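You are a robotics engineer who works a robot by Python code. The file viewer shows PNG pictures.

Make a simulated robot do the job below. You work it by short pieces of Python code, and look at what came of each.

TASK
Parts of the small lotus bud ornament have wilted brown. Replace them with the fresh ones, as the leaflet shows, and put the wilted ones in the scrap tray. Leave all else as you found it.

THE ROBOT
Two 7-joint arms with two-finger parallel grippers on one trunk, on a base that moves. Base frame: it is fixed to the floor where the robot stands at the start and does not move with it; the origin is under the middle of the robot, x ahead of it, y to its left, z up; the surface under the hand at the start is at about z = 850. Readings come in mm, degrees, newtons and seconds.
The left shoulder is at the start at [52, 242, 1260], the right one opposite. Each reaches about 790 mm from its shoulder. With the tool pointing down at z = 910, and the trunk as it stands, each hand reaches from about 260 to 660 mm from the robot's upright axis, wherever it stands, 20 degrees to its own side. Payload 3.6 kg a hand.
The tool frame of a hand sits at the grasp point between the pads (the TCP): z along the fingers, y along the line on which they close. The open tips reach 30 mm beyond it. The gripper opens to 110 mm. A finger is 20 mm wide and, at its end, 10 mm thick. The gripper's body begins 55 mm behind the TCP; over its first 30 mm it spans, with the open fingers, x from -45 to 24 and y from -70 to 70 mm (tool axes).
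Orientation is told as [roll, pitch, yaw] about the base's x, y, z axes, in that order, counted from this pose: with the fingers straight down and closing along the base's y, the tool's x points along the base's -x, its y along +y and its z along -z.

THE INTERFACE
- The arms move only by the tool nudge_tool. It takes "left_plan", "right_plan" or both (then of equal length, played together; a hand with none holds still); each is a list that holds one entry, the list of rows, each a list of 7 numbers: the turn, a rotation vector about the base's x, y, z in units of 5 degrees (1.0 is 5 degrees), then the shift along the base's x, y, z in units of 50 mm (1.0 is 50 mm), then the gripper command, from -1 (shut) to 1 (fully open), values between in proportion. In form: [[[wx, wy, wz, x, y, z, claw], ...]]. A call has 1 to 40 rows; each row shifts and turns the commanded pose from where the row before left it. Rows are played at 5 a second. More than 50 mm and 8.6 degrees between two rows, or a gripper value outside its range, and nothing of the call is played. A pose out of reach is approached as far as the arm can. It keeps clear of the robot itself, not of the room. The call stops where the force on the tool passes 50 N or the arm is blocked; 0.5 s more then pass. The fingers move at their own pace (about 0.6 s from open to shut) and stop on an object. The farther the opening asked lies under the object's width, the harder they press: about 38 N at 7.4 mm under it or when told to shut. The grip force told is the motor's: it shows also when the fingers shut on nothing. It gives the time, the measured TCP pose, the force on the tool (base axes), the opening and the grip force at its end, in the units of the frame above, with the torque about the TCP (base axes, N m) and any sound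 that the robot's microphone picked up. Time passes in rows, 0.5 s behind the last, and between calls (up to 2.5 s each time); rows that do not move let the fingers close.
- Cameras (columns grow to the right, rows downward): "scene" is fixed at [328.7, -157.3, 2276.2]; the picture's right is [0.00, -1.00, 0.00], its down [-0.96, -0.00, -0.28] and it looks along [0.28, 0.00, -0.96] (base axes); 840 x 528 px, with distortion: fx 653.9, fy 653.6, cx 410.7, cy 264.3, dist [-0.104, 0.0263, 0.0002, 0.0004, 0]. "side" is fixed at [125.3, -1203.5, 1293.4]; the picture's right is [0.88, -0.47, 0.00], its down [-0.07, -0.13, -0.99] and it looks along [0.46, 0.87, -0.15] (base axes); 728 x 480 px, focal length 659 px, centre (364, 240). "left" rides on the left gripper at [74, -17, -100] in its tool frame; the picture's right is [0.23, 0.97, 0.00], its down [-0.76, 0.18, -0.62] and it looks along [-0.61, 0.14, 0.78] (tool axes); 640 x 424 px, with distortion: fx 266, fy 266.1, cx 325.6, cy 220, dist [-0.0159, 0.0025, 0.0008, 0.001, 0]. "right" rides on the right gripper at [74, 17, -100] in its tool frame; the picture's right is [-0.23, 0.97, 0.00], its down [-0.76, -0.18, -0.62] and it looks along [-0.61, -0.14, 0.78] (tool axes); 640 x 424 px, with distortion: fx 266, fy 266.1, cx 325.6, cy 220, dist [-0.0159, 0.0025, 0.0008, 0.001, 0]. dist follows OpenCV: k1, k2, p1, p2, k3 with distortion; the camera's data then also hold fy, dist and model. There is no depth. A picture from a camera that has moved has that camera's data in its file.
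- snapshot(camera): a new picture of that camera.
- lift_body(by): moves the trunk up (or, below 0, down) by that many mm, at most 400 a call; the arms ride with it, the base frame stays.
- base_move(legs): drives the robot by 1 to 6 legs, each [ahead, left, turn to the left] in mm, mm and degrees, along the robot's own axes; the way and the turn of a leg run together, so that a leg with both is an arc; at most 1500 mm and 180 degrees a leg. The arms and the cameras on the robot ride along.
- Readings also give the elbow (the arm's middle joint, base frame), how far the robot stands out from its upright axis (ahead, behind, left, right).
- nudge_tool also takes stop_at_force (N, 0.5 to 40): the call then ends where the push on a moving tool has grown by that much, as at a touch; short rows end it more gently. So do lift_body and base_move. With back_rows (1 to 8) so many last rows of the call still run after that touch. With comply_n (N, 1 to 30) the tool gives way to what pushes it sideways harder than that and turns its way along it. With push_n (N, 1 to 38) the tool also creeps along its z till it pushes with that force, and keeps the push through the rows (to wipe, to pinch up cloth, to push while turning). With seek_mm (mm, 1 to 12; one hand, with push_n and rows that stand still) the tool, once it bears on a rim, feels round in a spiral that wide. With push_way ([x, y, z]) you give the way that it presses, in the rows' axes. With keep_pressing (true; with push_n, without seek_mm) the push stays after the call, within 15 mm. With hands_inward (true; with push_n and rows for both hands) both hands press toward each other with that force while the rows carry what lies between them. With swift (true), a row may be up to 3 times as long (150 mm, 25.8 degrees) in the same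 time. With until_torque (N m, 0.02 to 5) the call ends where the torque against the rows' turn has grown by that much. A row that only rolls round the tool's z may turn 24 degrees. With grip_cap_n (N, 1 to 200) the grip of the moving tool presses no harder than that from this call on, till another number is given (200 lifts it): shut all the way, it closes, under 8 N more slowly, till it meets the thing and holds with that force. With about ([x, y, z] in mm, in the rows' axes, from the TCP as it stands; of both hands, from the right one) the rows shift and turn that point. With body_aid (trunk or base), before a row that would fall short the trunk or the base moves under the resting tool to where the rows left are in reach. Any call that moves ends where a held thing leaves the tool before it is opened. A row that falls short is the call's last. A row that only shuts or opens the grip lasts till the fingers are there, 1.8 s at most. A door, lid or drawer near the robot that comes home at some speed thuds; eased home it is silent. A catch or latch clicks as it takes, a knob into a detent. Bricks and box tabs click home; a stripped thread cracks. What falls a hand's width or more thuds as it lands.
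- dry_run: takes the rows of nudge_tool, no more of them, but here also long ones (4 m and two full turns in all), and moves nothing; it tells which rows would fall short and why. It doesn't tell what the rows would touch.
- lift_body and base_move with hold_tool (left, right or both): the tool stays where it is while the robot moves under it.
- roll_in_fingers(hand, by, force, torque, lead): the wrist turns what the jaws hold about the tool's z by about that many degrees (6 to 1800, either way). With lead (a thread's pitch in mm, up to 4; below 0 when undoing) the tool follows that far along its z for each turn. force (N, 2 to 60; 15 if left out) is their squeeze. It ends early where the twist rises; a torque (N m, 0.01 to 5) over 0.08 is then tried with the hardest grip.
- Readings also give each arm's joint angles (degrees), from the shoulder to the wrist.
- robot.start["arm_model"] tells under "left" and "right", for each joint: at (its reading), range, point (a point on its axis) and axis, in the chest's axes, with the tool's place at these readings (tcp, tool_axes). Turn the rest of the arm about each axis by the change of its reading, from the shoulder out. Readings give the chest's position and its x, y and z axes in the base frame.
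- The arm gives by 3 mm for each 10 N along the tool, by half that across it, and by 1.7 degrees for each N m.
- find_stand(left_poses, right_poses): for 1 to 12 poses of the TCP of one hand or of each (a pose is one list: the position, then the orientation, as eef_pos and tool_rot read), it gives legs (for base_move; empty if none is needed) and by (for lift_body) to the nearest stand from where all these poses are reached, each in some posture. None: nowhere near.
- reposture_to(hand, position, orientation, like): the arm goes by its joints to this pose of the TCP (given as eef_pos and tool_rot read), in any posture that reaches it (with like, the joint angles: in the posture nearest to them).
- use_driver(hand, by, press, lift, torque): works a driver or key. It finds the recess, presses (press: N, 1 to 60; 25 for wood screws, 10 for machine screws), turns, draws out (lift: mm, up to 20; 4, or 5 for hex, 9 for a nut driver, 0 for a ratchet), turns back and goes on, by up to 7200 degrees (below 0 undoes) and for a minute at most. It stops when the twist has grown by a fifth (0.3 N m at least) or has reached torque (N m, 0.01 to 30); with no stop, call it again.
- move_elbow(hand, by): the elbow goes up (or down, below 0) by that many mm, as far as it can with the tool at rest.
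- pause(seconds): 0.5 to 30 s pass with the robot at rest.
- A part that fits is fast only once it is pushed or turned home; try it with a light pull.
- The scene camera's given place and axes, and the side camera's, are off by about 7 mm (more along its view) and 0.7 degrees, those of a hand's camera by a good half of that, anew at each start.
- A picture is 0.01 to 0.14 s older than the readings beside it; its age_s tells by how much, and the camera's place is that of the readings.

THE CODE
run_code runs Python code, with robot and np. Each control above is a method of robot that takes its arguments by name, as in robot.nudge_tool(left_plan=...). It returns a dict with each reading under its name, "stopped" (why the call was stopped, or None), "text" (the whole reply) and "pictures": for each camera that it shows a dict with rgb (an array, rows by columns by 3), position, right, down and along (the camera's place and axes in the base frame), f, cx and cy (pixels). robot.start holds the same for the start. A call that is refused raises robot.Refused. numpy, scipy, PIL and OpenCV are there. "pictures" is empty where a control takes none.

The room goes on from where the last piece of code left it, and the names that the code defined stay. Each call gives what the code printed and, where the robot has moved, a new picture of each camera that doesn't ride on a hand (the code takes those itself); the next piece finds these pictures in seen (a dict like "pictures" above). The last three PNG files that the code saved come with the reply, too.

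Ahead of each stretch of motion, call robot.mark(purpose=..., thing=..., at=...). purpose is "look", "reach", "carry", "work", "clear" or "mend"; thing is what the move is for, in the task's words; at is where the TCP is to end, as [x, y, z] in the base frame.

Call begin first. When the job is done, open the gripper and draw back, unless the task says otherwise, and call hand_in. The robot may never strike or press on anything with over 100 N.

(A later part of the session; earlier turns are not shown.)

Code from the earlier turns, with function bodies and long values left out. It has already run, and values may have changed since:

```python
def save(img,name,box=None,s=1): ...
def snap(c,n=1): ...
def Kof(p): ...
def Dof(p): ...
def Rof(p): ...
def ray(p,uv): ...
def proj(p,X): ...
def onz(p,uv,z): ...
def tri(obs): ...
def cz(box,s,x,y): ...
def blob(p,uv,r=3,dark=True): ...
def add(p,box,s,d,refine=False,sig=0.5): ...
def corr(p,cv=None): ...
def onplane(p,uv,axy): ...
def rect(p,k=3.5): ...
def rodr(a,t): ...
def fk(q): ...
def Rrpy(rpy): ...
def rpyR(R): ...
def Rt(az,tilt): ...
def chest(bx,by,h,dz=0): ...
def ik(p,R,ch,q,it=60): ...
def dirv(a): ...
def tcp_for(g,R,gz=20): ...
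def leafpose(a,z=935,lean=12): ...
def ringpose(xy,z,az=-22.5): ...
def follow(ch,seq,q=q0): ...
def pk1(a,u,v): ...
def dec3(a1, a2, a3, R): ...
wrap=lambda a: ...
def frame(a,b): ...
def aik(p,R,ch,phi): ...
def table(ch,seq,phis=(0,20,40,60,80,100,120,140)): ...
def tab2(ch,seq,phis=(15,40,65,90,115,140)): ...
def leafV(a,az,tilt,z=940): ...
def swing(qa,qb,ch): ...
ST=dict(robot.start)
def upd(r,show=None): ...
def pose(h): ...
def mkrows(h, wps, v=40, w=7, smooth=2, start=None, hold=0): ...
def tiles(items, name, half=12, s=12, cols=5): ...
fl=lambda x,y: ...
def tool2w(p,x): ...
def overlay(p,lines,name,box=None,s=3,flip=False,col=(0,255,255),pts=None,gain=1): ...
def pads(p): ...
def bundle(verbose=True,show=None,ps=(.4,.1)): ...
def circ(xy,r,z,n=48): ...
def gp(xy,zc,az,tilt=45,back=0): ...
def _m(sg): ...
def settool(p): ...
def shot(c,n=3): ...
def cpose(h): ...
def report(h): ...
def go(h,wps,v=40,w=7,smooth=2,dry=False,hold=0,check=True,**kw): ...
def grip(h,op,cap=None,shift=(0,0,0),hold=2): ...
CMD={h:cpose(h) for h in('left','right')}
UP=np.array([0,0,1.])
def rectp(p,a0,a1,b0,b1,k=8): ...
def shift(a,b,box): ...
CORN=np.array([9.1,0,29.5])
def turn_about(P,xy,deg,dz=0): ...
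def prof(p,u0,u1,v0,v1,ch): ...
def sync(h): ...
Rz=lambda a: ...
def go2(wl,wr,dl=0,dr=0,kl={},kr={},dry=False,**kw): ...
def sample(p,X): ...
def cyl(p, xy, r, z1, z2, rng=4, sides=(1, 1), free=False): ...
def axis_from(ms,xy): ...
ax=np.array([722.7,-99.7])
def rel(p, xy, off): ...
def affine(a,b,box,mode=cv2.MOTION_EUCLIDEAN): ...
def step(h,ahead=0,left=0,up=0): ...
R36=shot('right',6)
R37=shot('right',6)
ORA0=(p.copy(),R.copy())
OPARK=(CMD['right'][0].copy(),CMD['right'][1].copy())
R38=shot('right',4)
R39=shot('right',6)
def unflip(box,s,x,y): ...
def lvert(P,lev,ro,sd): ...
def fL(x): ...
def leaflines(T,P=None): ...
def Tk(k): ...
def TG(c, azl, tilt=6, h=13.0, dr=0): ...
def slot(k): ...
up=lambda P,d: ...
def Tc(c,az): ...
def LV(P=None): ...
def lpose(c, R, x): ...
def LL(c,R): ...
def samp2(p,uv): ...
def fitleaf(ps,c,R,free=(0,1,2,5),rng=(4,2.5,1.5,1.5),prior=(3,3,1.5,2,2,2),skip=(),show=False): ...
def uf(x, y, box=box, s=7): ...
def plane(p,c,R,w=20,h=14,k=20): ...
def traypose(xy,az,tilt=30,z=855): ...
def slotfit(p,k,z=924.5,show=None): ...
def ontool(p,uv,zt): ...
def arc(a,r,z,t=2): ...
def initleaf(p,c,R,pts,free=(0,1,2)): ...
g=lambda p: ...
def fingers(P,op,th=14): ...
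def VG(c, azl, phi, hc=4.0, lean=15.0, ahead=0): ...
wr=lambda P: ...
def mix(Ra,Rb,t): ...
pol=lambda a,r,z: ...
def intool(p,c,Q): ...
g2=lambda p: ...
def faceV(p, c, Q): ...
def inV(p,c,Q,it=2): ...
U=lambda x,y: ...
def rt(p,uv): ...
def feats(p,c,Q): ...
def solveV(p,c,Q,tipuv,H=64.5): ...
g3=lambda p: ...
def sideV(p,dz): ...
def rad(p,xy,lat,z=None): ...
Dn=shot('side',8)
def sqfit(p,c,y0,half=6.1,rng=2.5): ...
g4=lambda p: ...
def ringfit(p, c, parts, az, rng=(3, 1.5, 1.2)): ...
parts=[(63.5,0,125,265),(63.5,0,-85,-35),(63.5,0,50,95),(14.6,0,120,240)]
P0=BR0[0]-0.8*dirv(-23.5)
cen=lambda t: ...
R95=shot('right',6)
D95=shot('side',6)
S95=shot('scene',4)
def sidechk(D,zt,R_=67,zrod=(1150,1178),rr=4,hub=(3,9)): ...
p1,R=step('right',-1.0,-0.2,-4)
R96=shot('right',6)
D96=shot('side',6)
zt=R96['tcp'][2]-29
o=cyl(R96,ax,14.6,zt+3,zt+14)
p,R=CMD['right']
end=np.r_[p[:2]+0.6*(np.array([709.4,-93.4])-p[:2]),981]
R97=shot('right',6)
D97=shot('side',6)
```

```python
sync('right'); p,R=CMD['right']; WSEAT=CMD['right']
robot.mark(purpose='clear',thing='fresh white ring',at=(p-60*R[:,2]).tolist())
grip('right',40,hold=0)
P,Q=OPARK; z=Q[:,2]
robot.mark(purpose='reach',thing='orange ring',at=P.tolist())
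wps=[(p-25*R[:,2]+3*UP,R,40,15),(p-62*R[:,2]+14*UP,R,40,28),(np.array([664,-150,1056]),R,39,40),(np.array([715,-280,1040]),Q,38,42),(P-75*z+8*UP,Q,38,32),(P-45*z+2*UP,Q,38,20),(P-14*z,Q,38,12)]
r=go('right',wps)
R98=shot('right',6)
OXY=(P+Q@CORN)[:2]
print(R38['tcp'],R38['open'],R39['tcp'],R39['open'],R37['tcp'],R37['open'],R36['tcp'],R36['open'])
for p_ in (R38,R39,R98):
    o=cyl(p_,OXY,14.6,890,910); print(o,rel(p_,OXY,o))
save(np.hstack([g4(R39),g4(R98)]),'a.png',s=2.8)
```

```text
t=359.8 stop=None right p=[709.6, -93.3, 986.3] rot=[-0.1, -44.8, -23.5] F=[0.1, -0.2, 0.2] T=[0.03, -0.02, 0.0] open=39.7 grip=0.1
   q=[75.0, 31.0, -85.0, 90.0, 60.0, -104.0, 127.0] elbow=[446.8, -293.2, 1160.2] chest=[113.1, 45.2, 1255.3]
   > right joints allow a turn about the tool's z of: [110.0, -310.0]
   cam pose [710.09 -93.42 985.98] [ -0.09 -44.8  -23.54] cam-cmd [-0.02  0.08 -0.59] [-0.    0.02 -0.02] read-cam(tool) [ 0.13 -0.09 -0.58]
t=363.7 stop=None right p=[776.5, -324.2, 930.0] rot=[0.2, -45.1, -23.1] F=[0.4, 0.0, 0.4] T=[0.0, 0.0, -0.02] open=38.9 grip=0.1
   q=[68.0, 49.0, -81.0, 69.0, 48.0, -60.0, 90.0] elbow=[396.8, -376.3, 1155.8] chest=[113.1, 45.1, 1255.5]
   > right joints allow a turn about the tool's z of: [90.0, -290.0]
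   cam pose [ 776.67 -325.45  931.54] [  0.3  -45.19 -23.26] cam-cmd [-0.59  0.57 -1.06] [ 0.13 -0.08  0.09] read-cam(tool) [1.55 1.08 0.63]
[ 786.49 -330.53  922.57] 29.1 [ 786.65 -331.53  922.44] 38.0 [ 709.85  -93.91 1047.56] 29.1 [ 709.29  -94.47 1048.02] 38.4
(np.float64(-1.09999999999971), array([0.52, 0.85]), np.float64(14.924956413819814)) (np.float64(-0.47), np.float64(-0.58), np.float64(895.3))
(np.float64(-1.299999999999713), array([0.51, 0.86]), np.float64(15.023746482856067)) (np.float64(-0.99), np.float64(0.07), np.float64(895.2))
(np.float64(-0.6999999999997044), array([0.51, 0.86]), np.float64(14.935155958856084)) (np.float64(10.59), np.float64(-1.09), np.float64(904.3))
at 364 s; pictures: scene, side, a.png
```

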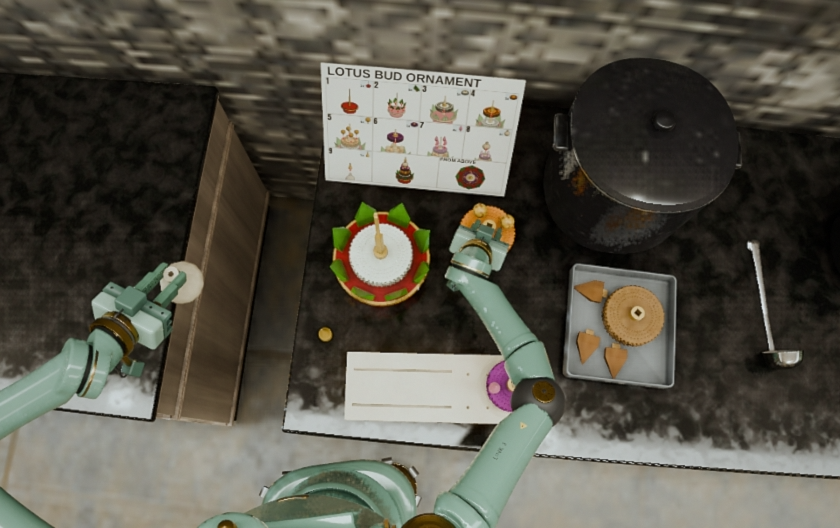

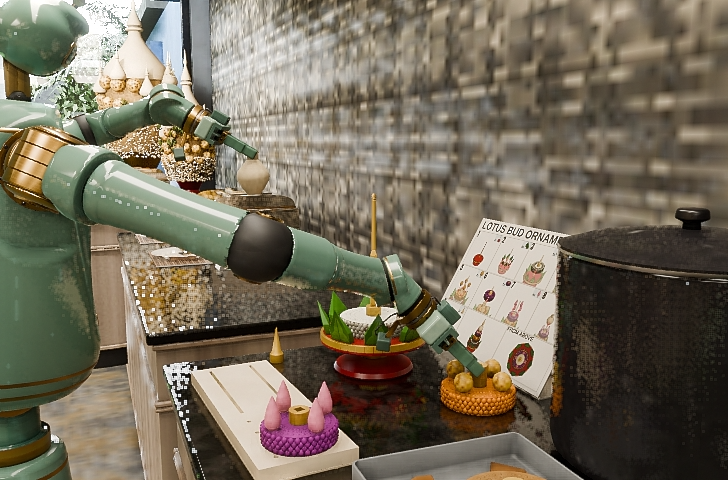

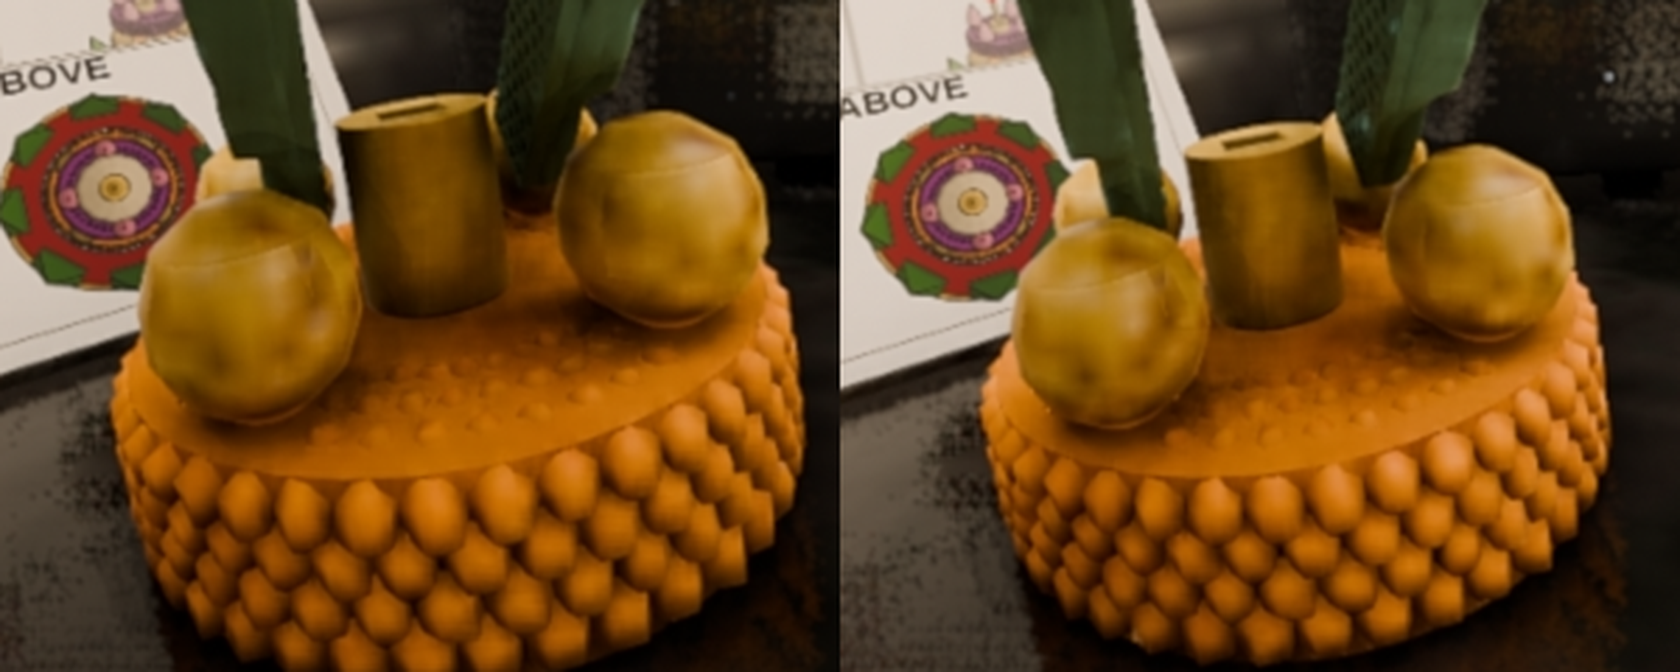

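```python
r=go('right',[(*step('right',10.3,-0.8,-9.0),37)],v=5,smooth=0,stop_at_force=3)
R99=shot('right',6)
op=[(55.5,0,135,255),(14.9,0,120,240),(14.9,35.6,110,250),(14.9,35.6,-60,60)]
co={}
for n_,p_ in (('37',R37),('38',R38),('39',R39),('99',R99)):
    az=rpyR(p_['R'])[2]; print(n_,end=''); co[n_]=ringfit(p_,p_['tcp']+p_['R']@CORN-16*UP,op,az,rng=(6,3,1.5,1.2))
overlay(R99,[circ(co['99'][:2],r_,co['99'][2]+dz) for r_,dz in((55.5,0),(14.9,0),(14.9,35.6))],'a.png',(170,30,470,230),4,flip=True)
save(np.hstack([g4(R39),g4(R99)]),'b.png',s=2.8)
```

```text
t=365.0 stop=None right p=[786.2, -329.6, 922.6] rot=[0.2, -45.1, -23.1] F=[-0.7, -0.1, 0.0] T=[0.0, -0.03, 0.02] open=37.0 grip=0.1
   q=[68.0, 47.0, -81.0, 64.0, 48.0, -56.0, 87.0] elbow=[404.8, -366.2, 1150.3] chest=[113.0, 45.1, 1255.5]
   > right joints allow a turn about the tool's z of: [270.0, -280.0]
   cam pose [ 785.91 -330.13  923.86] [  0.32 -45.16 -23.32] cam-cmd [-0.51  0.68  0.26] [ 0.16 -0.05  0.05] read-cam(tool) [0.86 0.59 0.93]
37  centre [ 720.8  -98.9 1005.3] ahead,left,up [ -2.46  -0.31 -15.02] n 118 med 0.21
38  centre [ 797.4 -335.4  880.4] ahead,left,up [ -2.61  -0.24 -14.88] n 121 med 0.21
39  centre [ 796.6 -335.   879.8] ahead,left,up [ -3.9    0.67 -15.34] n 117 med 0.29
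99  centre [ 796.9 -334.5  881.3] ahead,left,up [ -2.66   0.18 -15.29] n 120 med 0.29
at 365 s; pictures: scene, side, a.png, b.png
```

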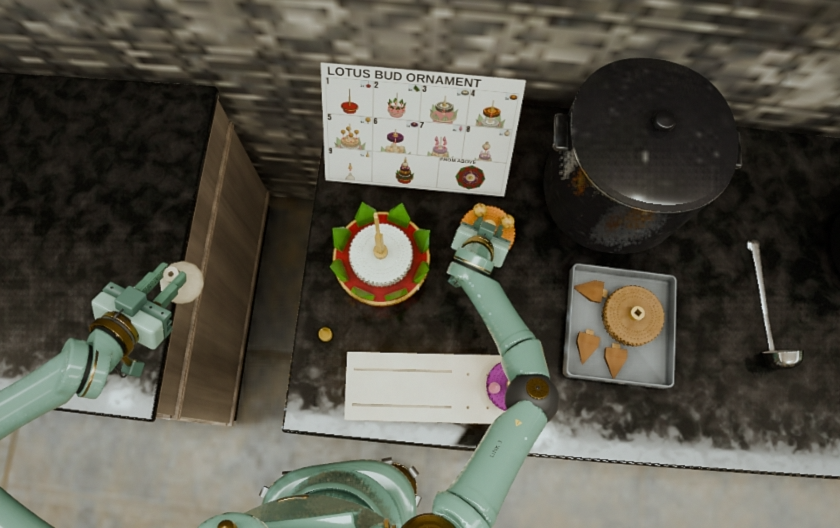

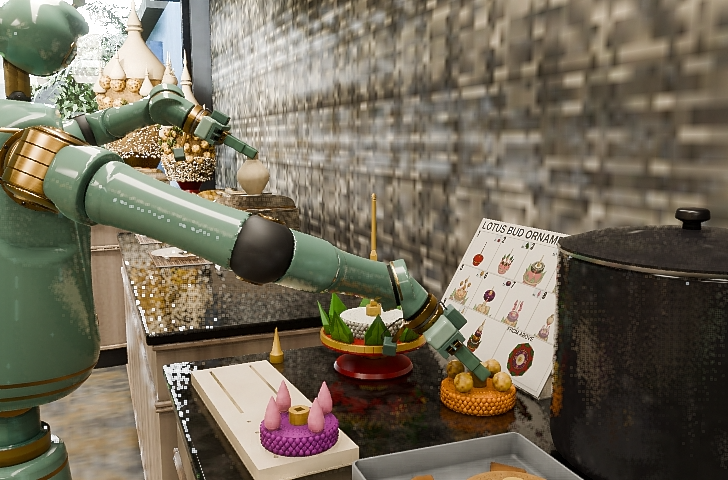

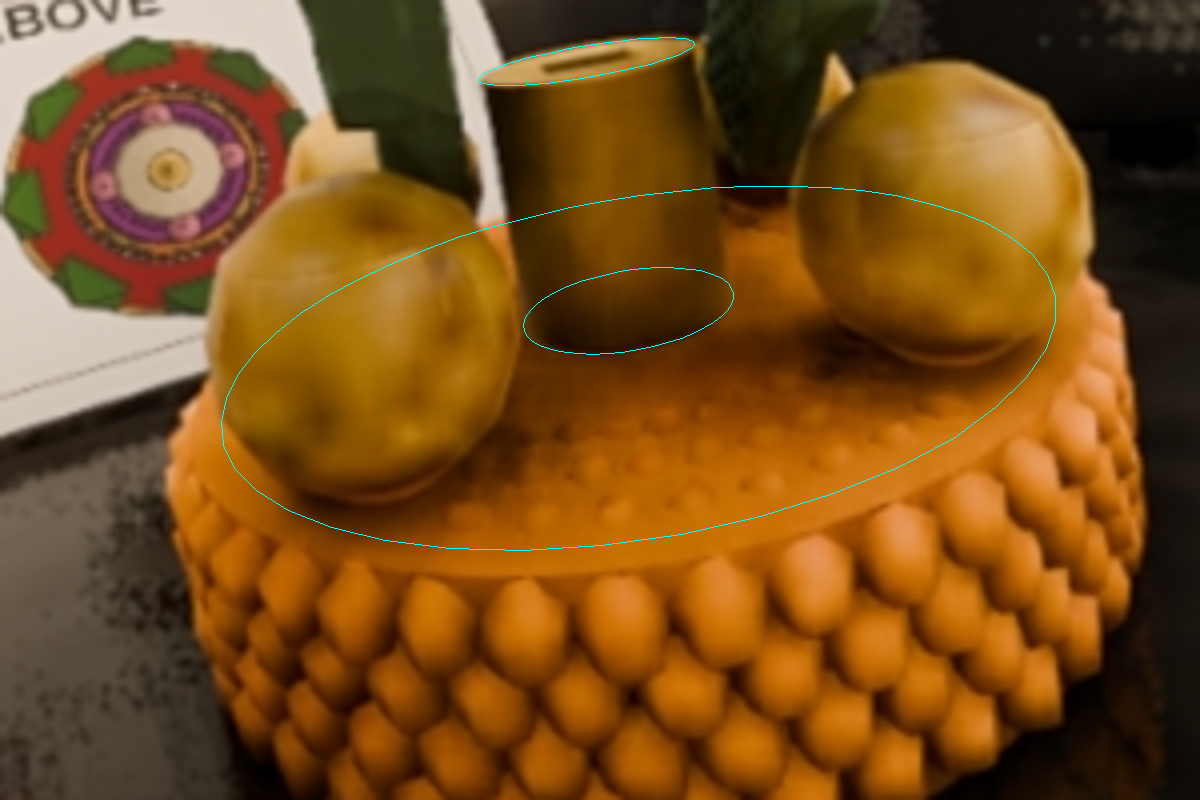

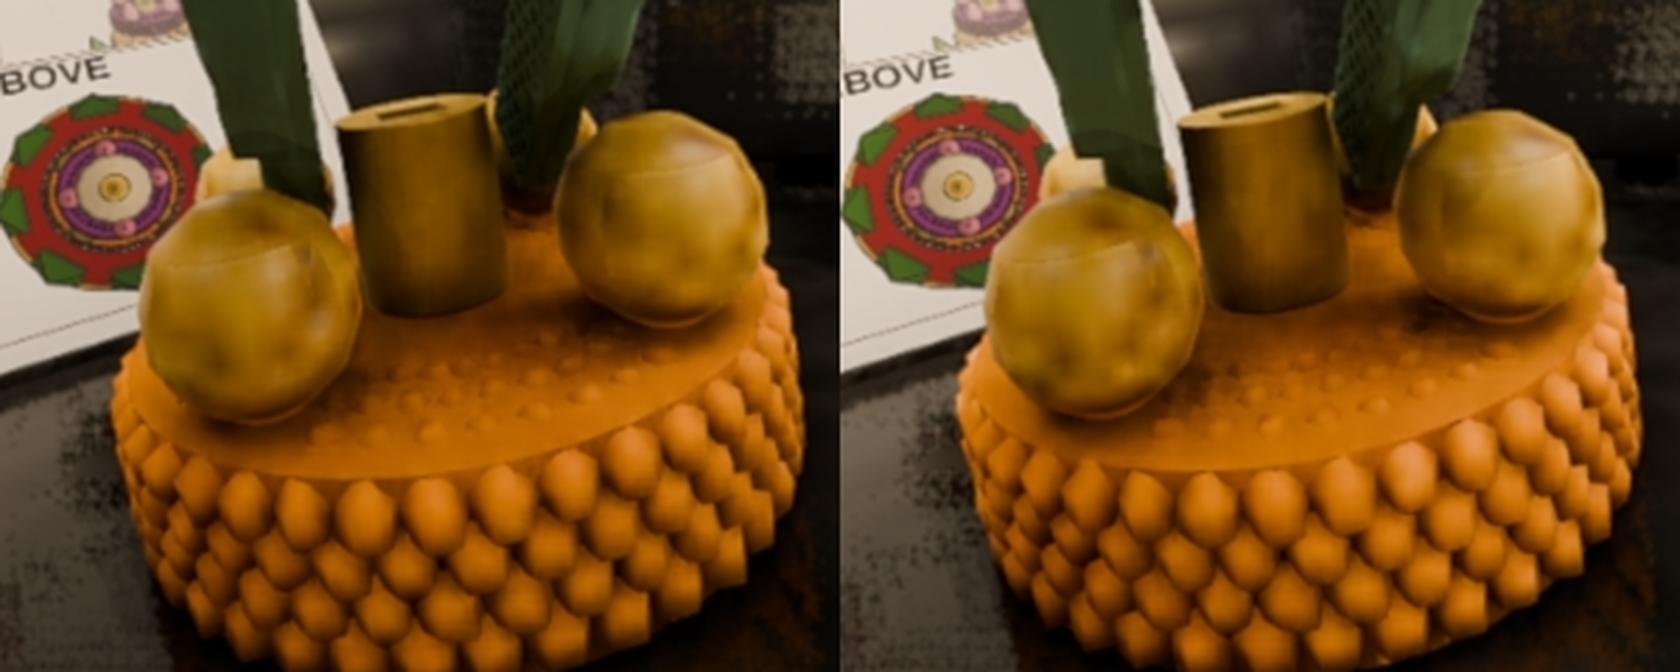

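```python
r=grip('right',0,cap=24,shift=0.7*dirv(-23.3),hold=2)
assert 27<ST['right_opening']<31
R100=shot('right',6)
op=[(60.3,0,135,255),(14.9,0,120,240),(14.9,35.6,110,250),(14.9,35.6,-60,60)]
for n_,p_ in (('37',R37),('100',R100)):
    az=rpyR(p_['R'])[2]; print(n_,end=''); co[n_]=ringfit(p_,p_['tcp']+p_['R']@CORN-15*UP,op,az,rng=(4,2,1.2))
p,R=CMD['right']; P0,Rr=ORA0; print(rpyR(Rr))
TOP=P0+(1194.5+8-973.7)*UP-0.8*dirv(-23.5)
wps=[(p+25*UP,R,None,12),(p+np.array([0,3,90]),R,None,35),(np.array([775,-290,1130]),R,None,45),(np.array([752,-215,1284]),Rr,None,45),(TOP+np.array([8,-22,22]),Rr,None,35),(TOP+14*UP,Rr,None,18),(TOP,Rr,None,9)]
tr=go('right',wps,dry=True)
gap=[(round(t[2]-73.6),round(np.linalg.norm(t[:2]+[13,-5.5]-ax)-64-6)) for t in tr]; print(gap)
assert all(z>1203 or g_>15 for z,g_ in gap[:-2])
robot.mark(purpose='carry',thing='orange ring',at=P0.tolist())
r=go('right',wps)
R101=shot('right',6); D101=shot('side',6)
zt=R101['tcp'][2]-42.5
ringfit(R101,R101['tcp']+R101['R']@CORN-15*UP,op,-23.5)
o=cyl(R101,ax,4,1092,1120); print(o,rel(R101,ax,o))
o=cyl(R101,ax,14.9,zt+22,zt+33); print(o,rel(R101,ax,o))
sidechk(D101,zt,R_=64,hub=(14,20))
save(R101['rgb'][::-1,::-1],'a.png',s=1.5)
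save(D101['rgb'],'b.png',(315,130,435,230),10)
```

```text
t=366.1 stop=None right p=[786.2, -330.1, 922.9] rot=[0.2, -45.1, -23.1] F=[1.1, 0.0, 1.5] T=[0.1, 0.09, 0.01] open=29.0 grip=22.3
   q=[68.0, 47.0, -81.0, 64.0, 48.0, -56.0, 87.0] elbow=[401.4, -370.3, 1151.1] chest=[113.1, 45.1, 1255.6]
   > right joints allow a turn about the tool's z of: [270.0, -280.0]
   cam pose [ 785.88 -330.68  924.23] [  0.27 -45.13 -23.31] cam-cmd [-1.19  0.4   0.62] [ 0.14 -0.02  0.02] read-cam(tool) [0.89 0.66 0.99]
37  centre [ 721.8  -99.3 1005. ] ahead,left,up [ -1.34  -0.27 -15.24] n 137 med 0.25
100  centre [ 797.3 -335.6  881.1] ahead,left,up [ -2.05  -0.1  -15.89] n 142 med 0.44
[  0.  -45.  -23.5]
DRY 19 every row is in reach
[(853, 179), (862, 179), (878, 179), (904, 178), (940, 173), (979, 163), (1020, 149), (1061, 133), (1100, 114), (1139, 94), (1177, 74), (1204, 50), (1216, 19), (1220, -15), (1222, -43), (1218, -63), (1211, -69), (1205, -68), (1202, -68)]
t=370.2 stop=None right p=[709.1, -91.8, 1275.2] rot=[0.0, -44.9, -23.5] F=[0.0, 0.4, -2.8] T=[0.0, 0.01, 0.02] open=29.0 grip=22.0
   q=[109.0, 30.0, -81.0, 88.0, 102.0, -129.0, 126.0] elbow=[455.1, -285.4, 1324.3] chest=[114.2, 44.9, 1254.2]
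   > right joints allow a turn about the tool's z of: [50.0, -300.0]
   cam pose [ 709.17  -91.4  1274.79] [  0.03 -44.86 -23.41] cam-cmd [ 0.76  1.98 -1.3 ] [0.07 0.12 0.11] read-cam(tool) [-0.36 -0.39 -0.22]
  centre [ 722.4  -98.9 1231.3] ahead,left,up [  0.76  -1.65 -16.18] n 95 med 0.43
(np.float64(3.6999999999999478), array([0.54, 0.84]), np.float64(3.4987217652206843)) (np.float64(1.94), np.float64(1.4), np.float64(1247.5))
(np.float64(0.9000000000003254), array([0.54, 0.84]), np.float64(14.724823527367612)) (np.float64(1.5), np.float64(-1.36), np.float64(1247.5))
side: n [-0.88  0.48] rod -0.3 3.8 hub -0.45 15.95 ring 1.95 62.37
at 370 s; pictures: scene, side, a.png, b.png
```

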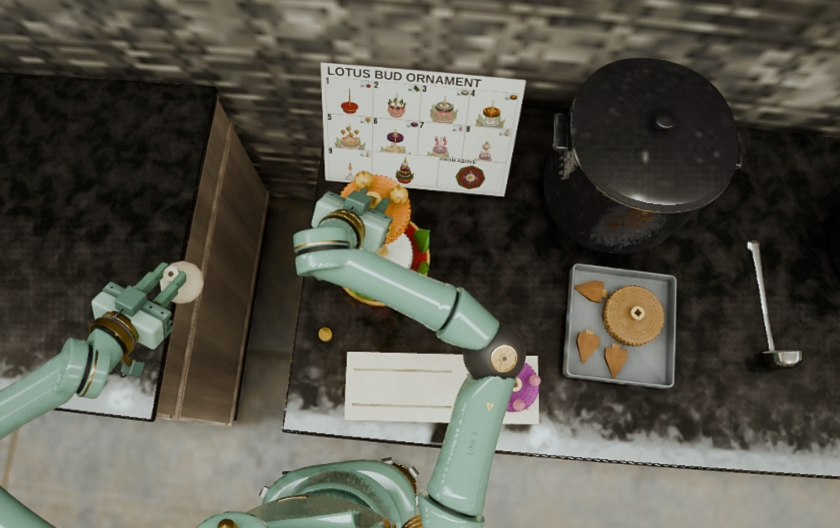

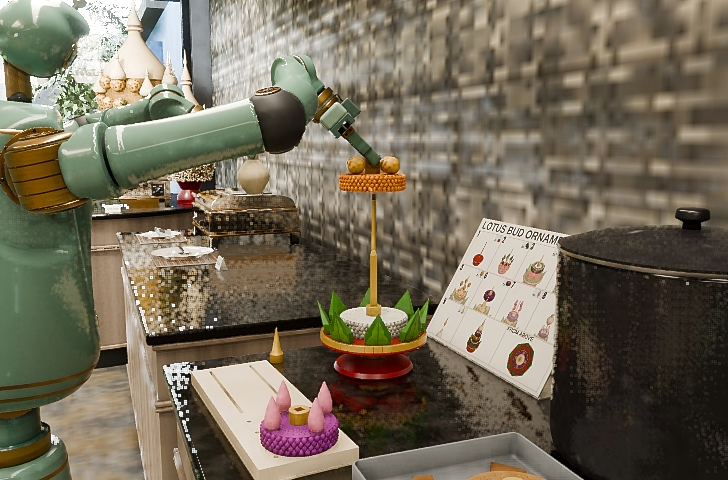

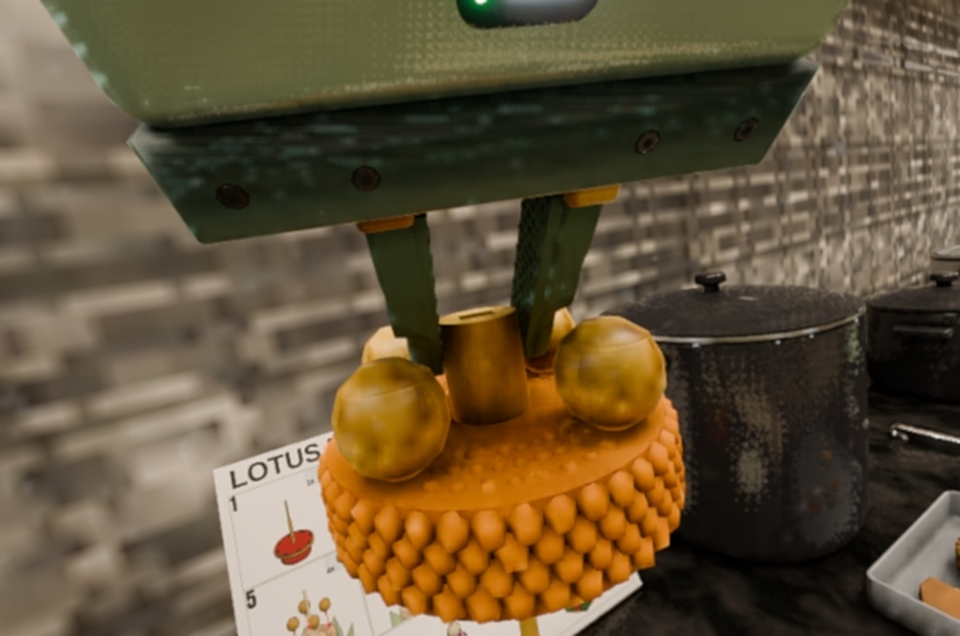

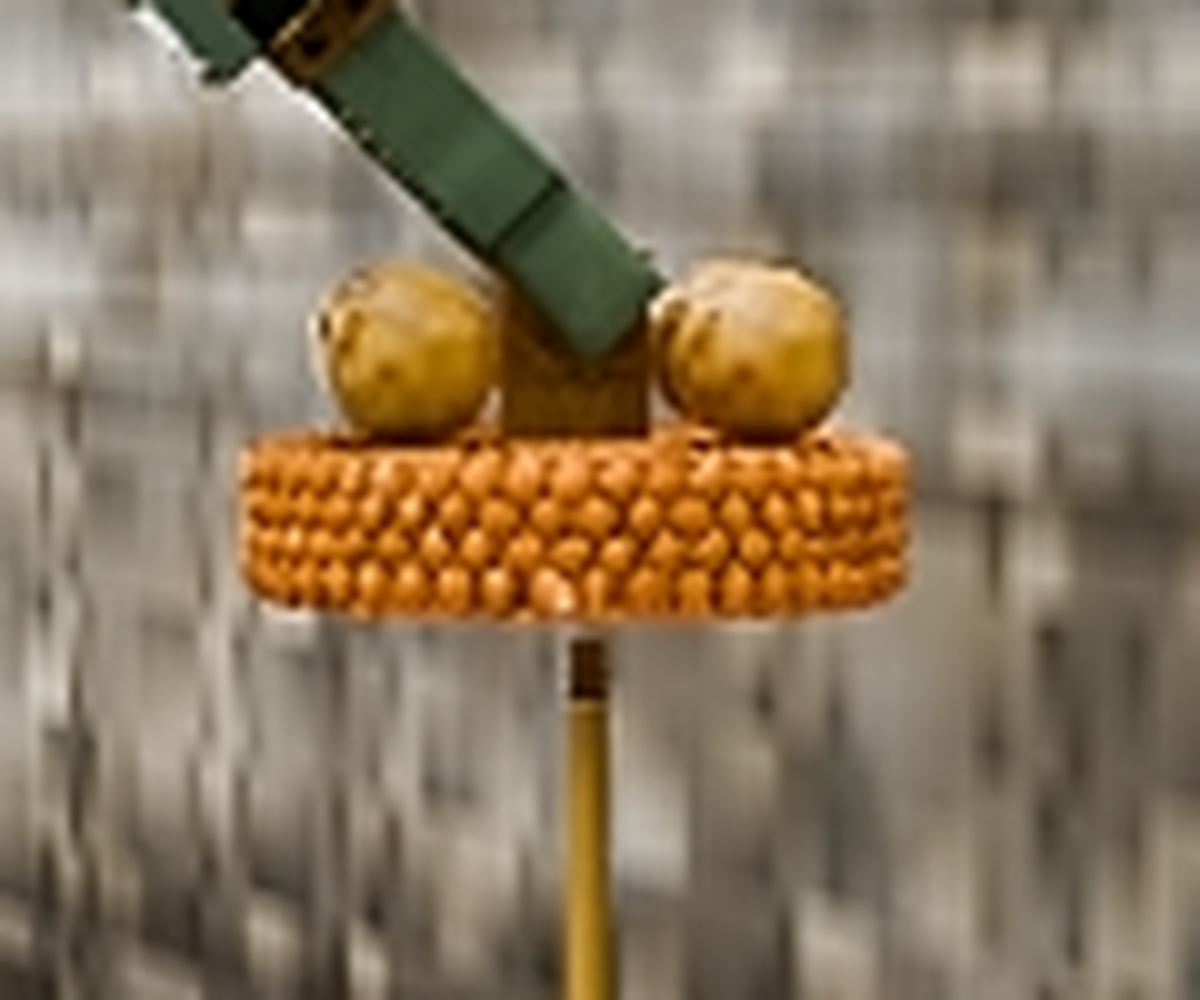

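```python
print(affine(R100,R101,(240,30,420,110)),affine(R37,R101,(240,30,420,110)),affine(R100,R101,(300,150,345,205)))
c101=ringfit(R101,R101['tcp']+R101['R']@CORN-15.9*UP-2*dirv(-23.5),op,-23.5,rng=(2,1.5,1.2))
q=corr(R101); print(proj(q,[[*ax,z] for z in (1060,1080,1100,1110,1120)]))
save(np.hstack([R95['rgb'][::-1,::-1][380:424,320:385],R101['rgb'][::-1,::-1][380:424,320:385]]),'a.png',s=12)
overlay(R101,[circ(c101[:2],r_,c101[2]+dz) for r_,dz in((60.3,0),(14.9,0),(14.9,35.6))]+[np.array([[*ax,1060],[*ax,1195]])],'b.png',(170,0,470,230),4,flip=True)
for z in ((1098,1108),(1102,1112),(1106,1116)):
    o=cyl(R101,ax,4,*z); print(z,o,rel(R101,ax,o))
```

```text
(array([-0.25, -0.  ]), 0.85, 0.528) (array([-0.87, -2.09]), 0.72, 0.693) (array([-0.81,  0.21]), -0.43, 0.956)
  centre [ 720.8  -96.4 1231.5] ahead,left,up [ -1.71  -0.03 -15.95] n 144 med 0.37
[[271.02 -85.36]
 [274.93 -60.94]
 [278.99 -35.69]
 [281.07 -22.73]
 [283.19  -9.55]]
(1098, 1108) (np.float64(4.199999999999946), array([0.54, 0.84]), np.float64(3.9985391602522102)) (np.float64(2.02), np.float64(1.89), np.float64(1247.5))
(1102, 1112) (np.float64(3.599999999999948), array([0.54, 0.84]), np.float64(3.9985391602522102)) (np.float64(1.92), np.float64(1.3), np.float64(1247.5))
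(1106, 1116) (np.float64(3.099999999999951), array([0.54, 0.84]), np.float64(3.998539160252211)) (np.float64(1.84), np.float64(0.81), np.float64(1247.5))
at 370 s; pictures: a.png, b.png
```

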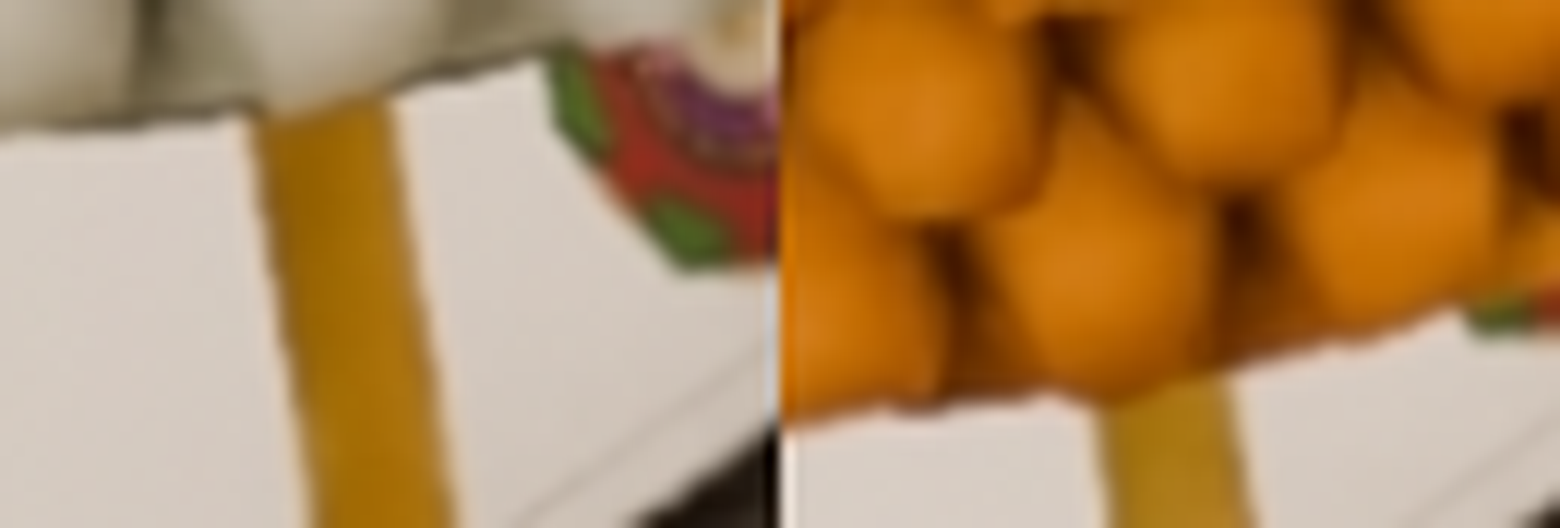

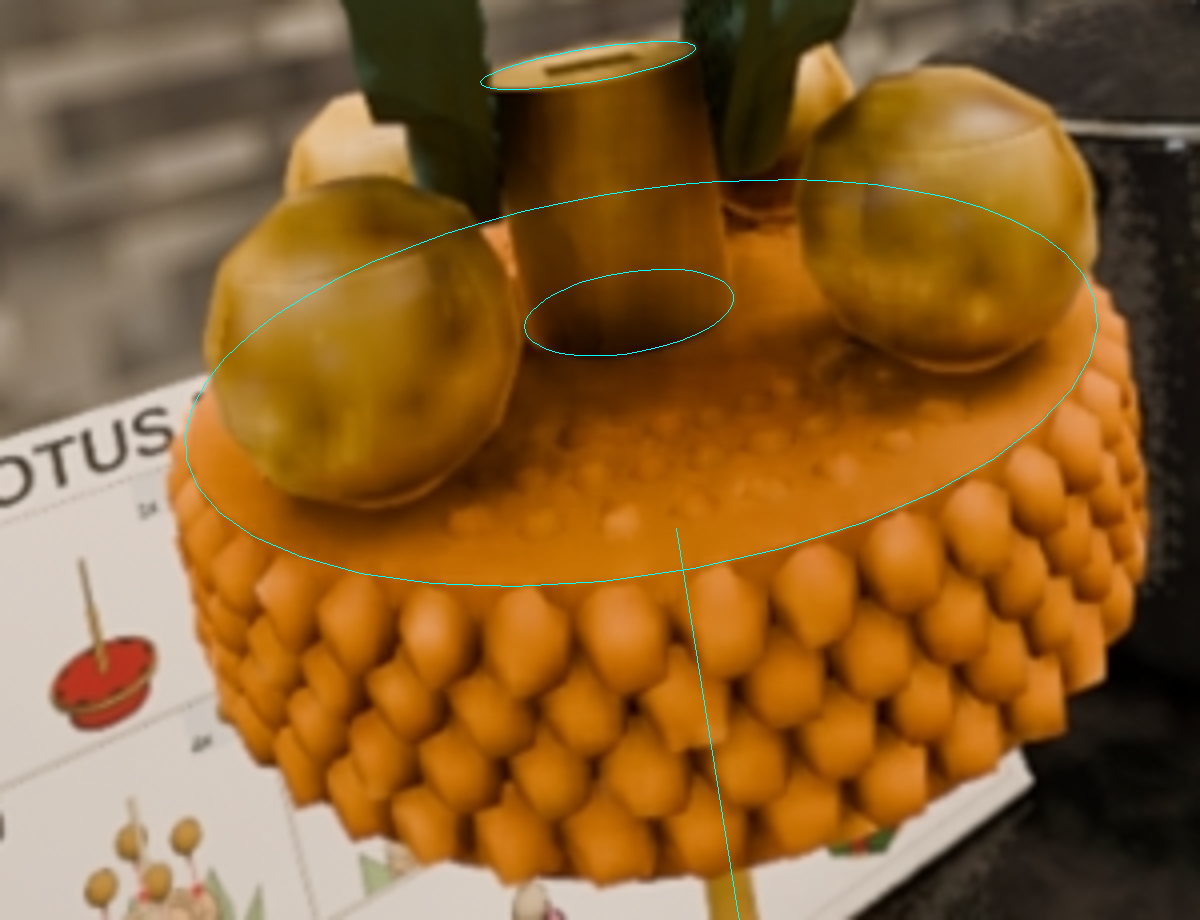

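```python
def solve2(n1,d1,n2,d2): return np.r_[np.linalg.solve(np.array([n1,n2]),[d1,d2]),0]
o1=cyl(R101,ax,4,1128.5,1133); o2=cyl(R101,ax,14.9,zt+3,zt+13); o3=cyl(R101,ax,14.9,zt+22,zt+33); print(o1,o2,o3)
d=solve2(o1[1],o1[0]-o3[0],np.array([-0.88,0.48]),-2.3); print(d)
assert np.linalg.norm(d)<3.2
p,R=CMD['right']; p1=p+d-4*UP
robot.mark(purpose='work',thing='orange ring',at=P0.tolist())
r=go('right',[(p1,R,None,2.5),(p1-12*UP,R,None,3),(p1-106*UP,R,None,5)],smooth=0,stop_at_force=3)
R102=shot('right',6); D102=shot('side',6)
zt=R102['tcp'][2]-43.2
o1=cyl(R102,ax,4,zt+40,zt+56); o3=cyl(R102,ax,14.9,zt+22,zt+33); print(o1,o3)
sidechk(D102,zt,R_=63,hub=(4,10),zrod=(1178,1184))
save(R102['rgb'][::-1,::-1],'a.png',(230,110,420,300),5)
save(D102['rgb'],'b.png',(315,180,435,300),8)
```

```text
(np.float64(0.7999999999999581), array([0.54, 0.84]), np.float64(3.7986122022396)) (np.float64(1.4500000000003332), array([0.54, 0.84]), np.float64(15.172537756240276)) (np.float64(0.9000000000003254), array([0.54, 0.84]), np.float64(14.724823527367612))
[ 1.89 -1.32  0.  ]
t=375.7 stop=None right p=[709.8, -93.2, 1164.7] rot=[0.0, -44.9, -23.5] F=[-0.9, -0.4, -2.1] T=[-0.01, 0.03, 0.0] open=29.0 grip=22.1
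   q=[98.0, 33.0, -84.0, 95.0, 88.0, -120.0, 128.0] elbow=[457.9, -299.9, 1266.2] chest=[114.1, 44.8, 1254.2]
   > right joints allow a turn about the tool's z of: [40.0, -300.0]
   cam pose [ 710.11  -94.72 1165.2 ] [  0.02 -44.96 -23.57] cam-cmd [-0.19 -0.02 -0.9 ] [ 0.03  0.03 -0.05] read-cam(tool) [ 0.98  1.27 -0.28]
(np.float64(-0.6500000000000368), array([0.53, 0.85]), np.float64(3.748582170903194)) (np.float64(-1.449999999999708), array([0.53, 0.85]), np.float64(14.572955049993055))
side: n [-0.88  0.48] rod -0.1 3.7 hub -1.25 14.35 ring 1.55 63.37
at 376 s; pictures: scene, side, a.png, b.png
```

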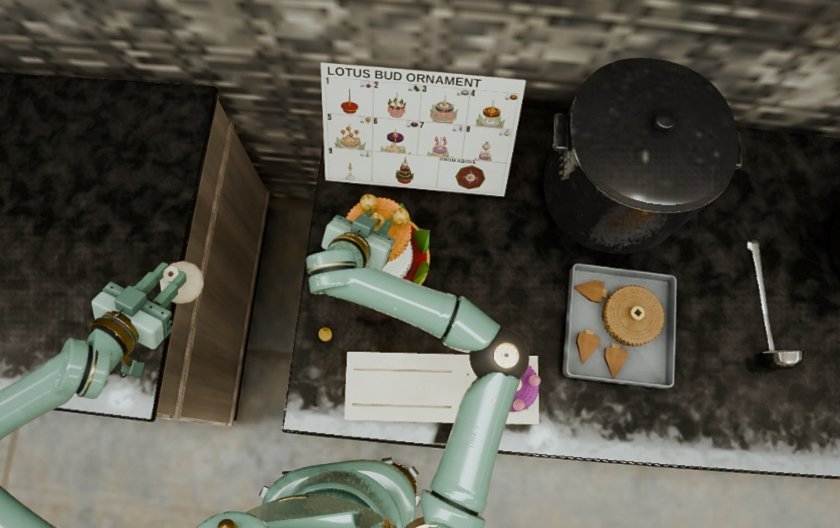

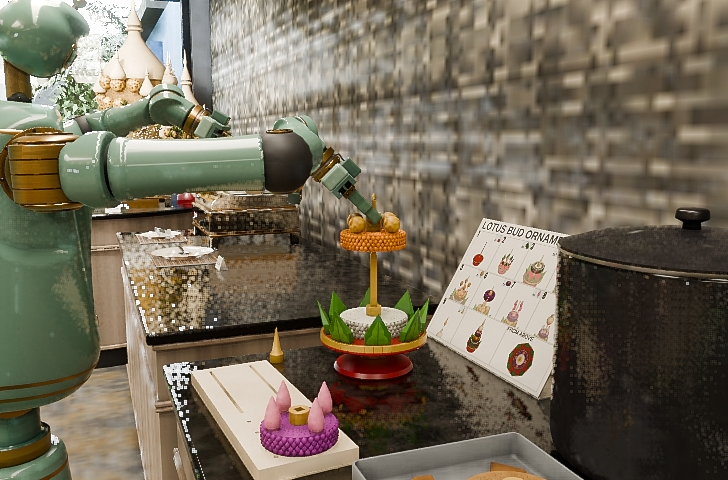

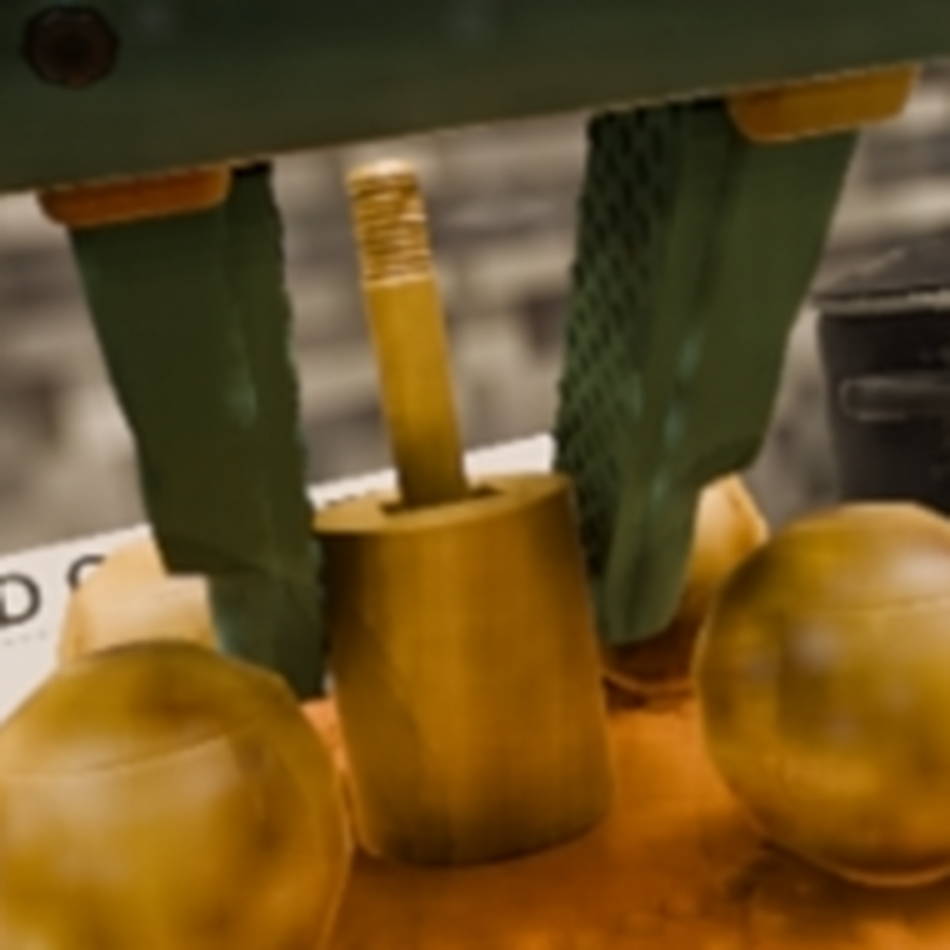

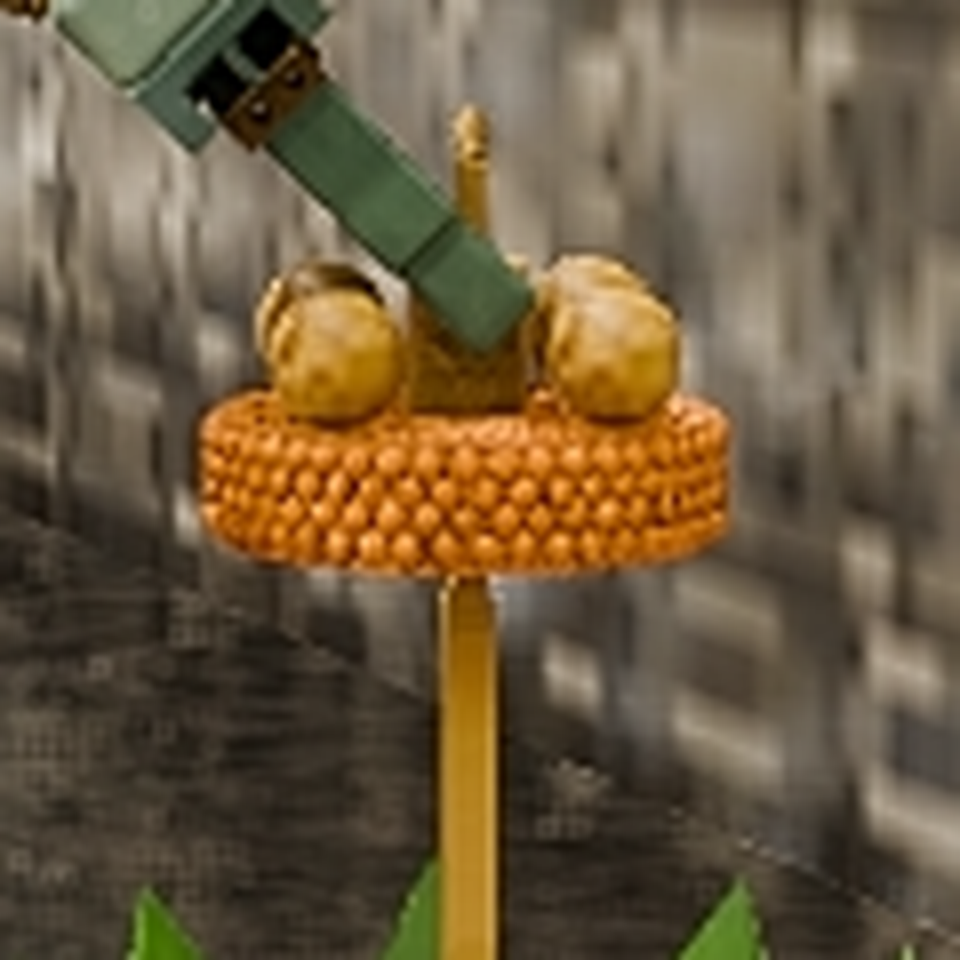

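```python
p,R=step('right',0.5,0.5,-4)
end=np.r_[p[:2]+[-0.3,0],1043]
r=go('right',[(p,R,None,3),(p-16*UP,R,None,3.2),(end+12*UP,R,None,5),(end,R,None,3)],smooth=0,stop_at_force=5)
R103=shot('right',6); D103=shot('side',6)
c=ringfit(R103,R103['tcp']+R103['R']@CORN-15.9*UP-2*dirv(-23.5),op,-23.5,rng=(2,1.5,1.2))
save(np.hstack([R37['rgb'][::-1,::-1][130:424,130:530],R103['rgb'][::-1,::-1][130:424,130:530]]),'a.png',s=2.2)
save(D103['rgb'],'b.png',(305,230,445,370),7)
```

```text
t=382.1 stop=stopped in row 29 (right hand): the force on the tool changed by as much as was asked; the commanded pose now lies on the row's line, as far along as the tool got right p=[709.7, -93.2, 1049.2] rot=[0.0, -45.1, -23.4] F=[0.8, -0.7, -0.2] T=[-0.07, -0.02, 0.04] open=29.0 grip=22.5
   q=[85.0, 33.0, -88.0, 94.0, 71.0, -109.0, 129.0] elbow=[457.8, -297.3, 1204.2] chest=[114.0, 44.8, 1254.2]
   > right joints allow a turn about the tool's z of: [110.0, -310.0]
   > stopped in row 29 (right hand): the force on the tool changed by as much as was asked; the commanded pose now lies on the row's line, as far along as the tool got
   cam pose [ 710.17  -92.88 1047.98] [ -0.05 -44.99 -23.38] cam-cmd [0. 0. 0.] [0. 0. 0.] read-cam(tool) [-0.64 -0.48 -1.08]
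  centre [ 721.9  -98.2 1004.5] ahead,left,up [ -1.52  -0.17 -16.17] n 138 med 0.3
at 382 s; pictures: scene, side, a.png, b.png
```

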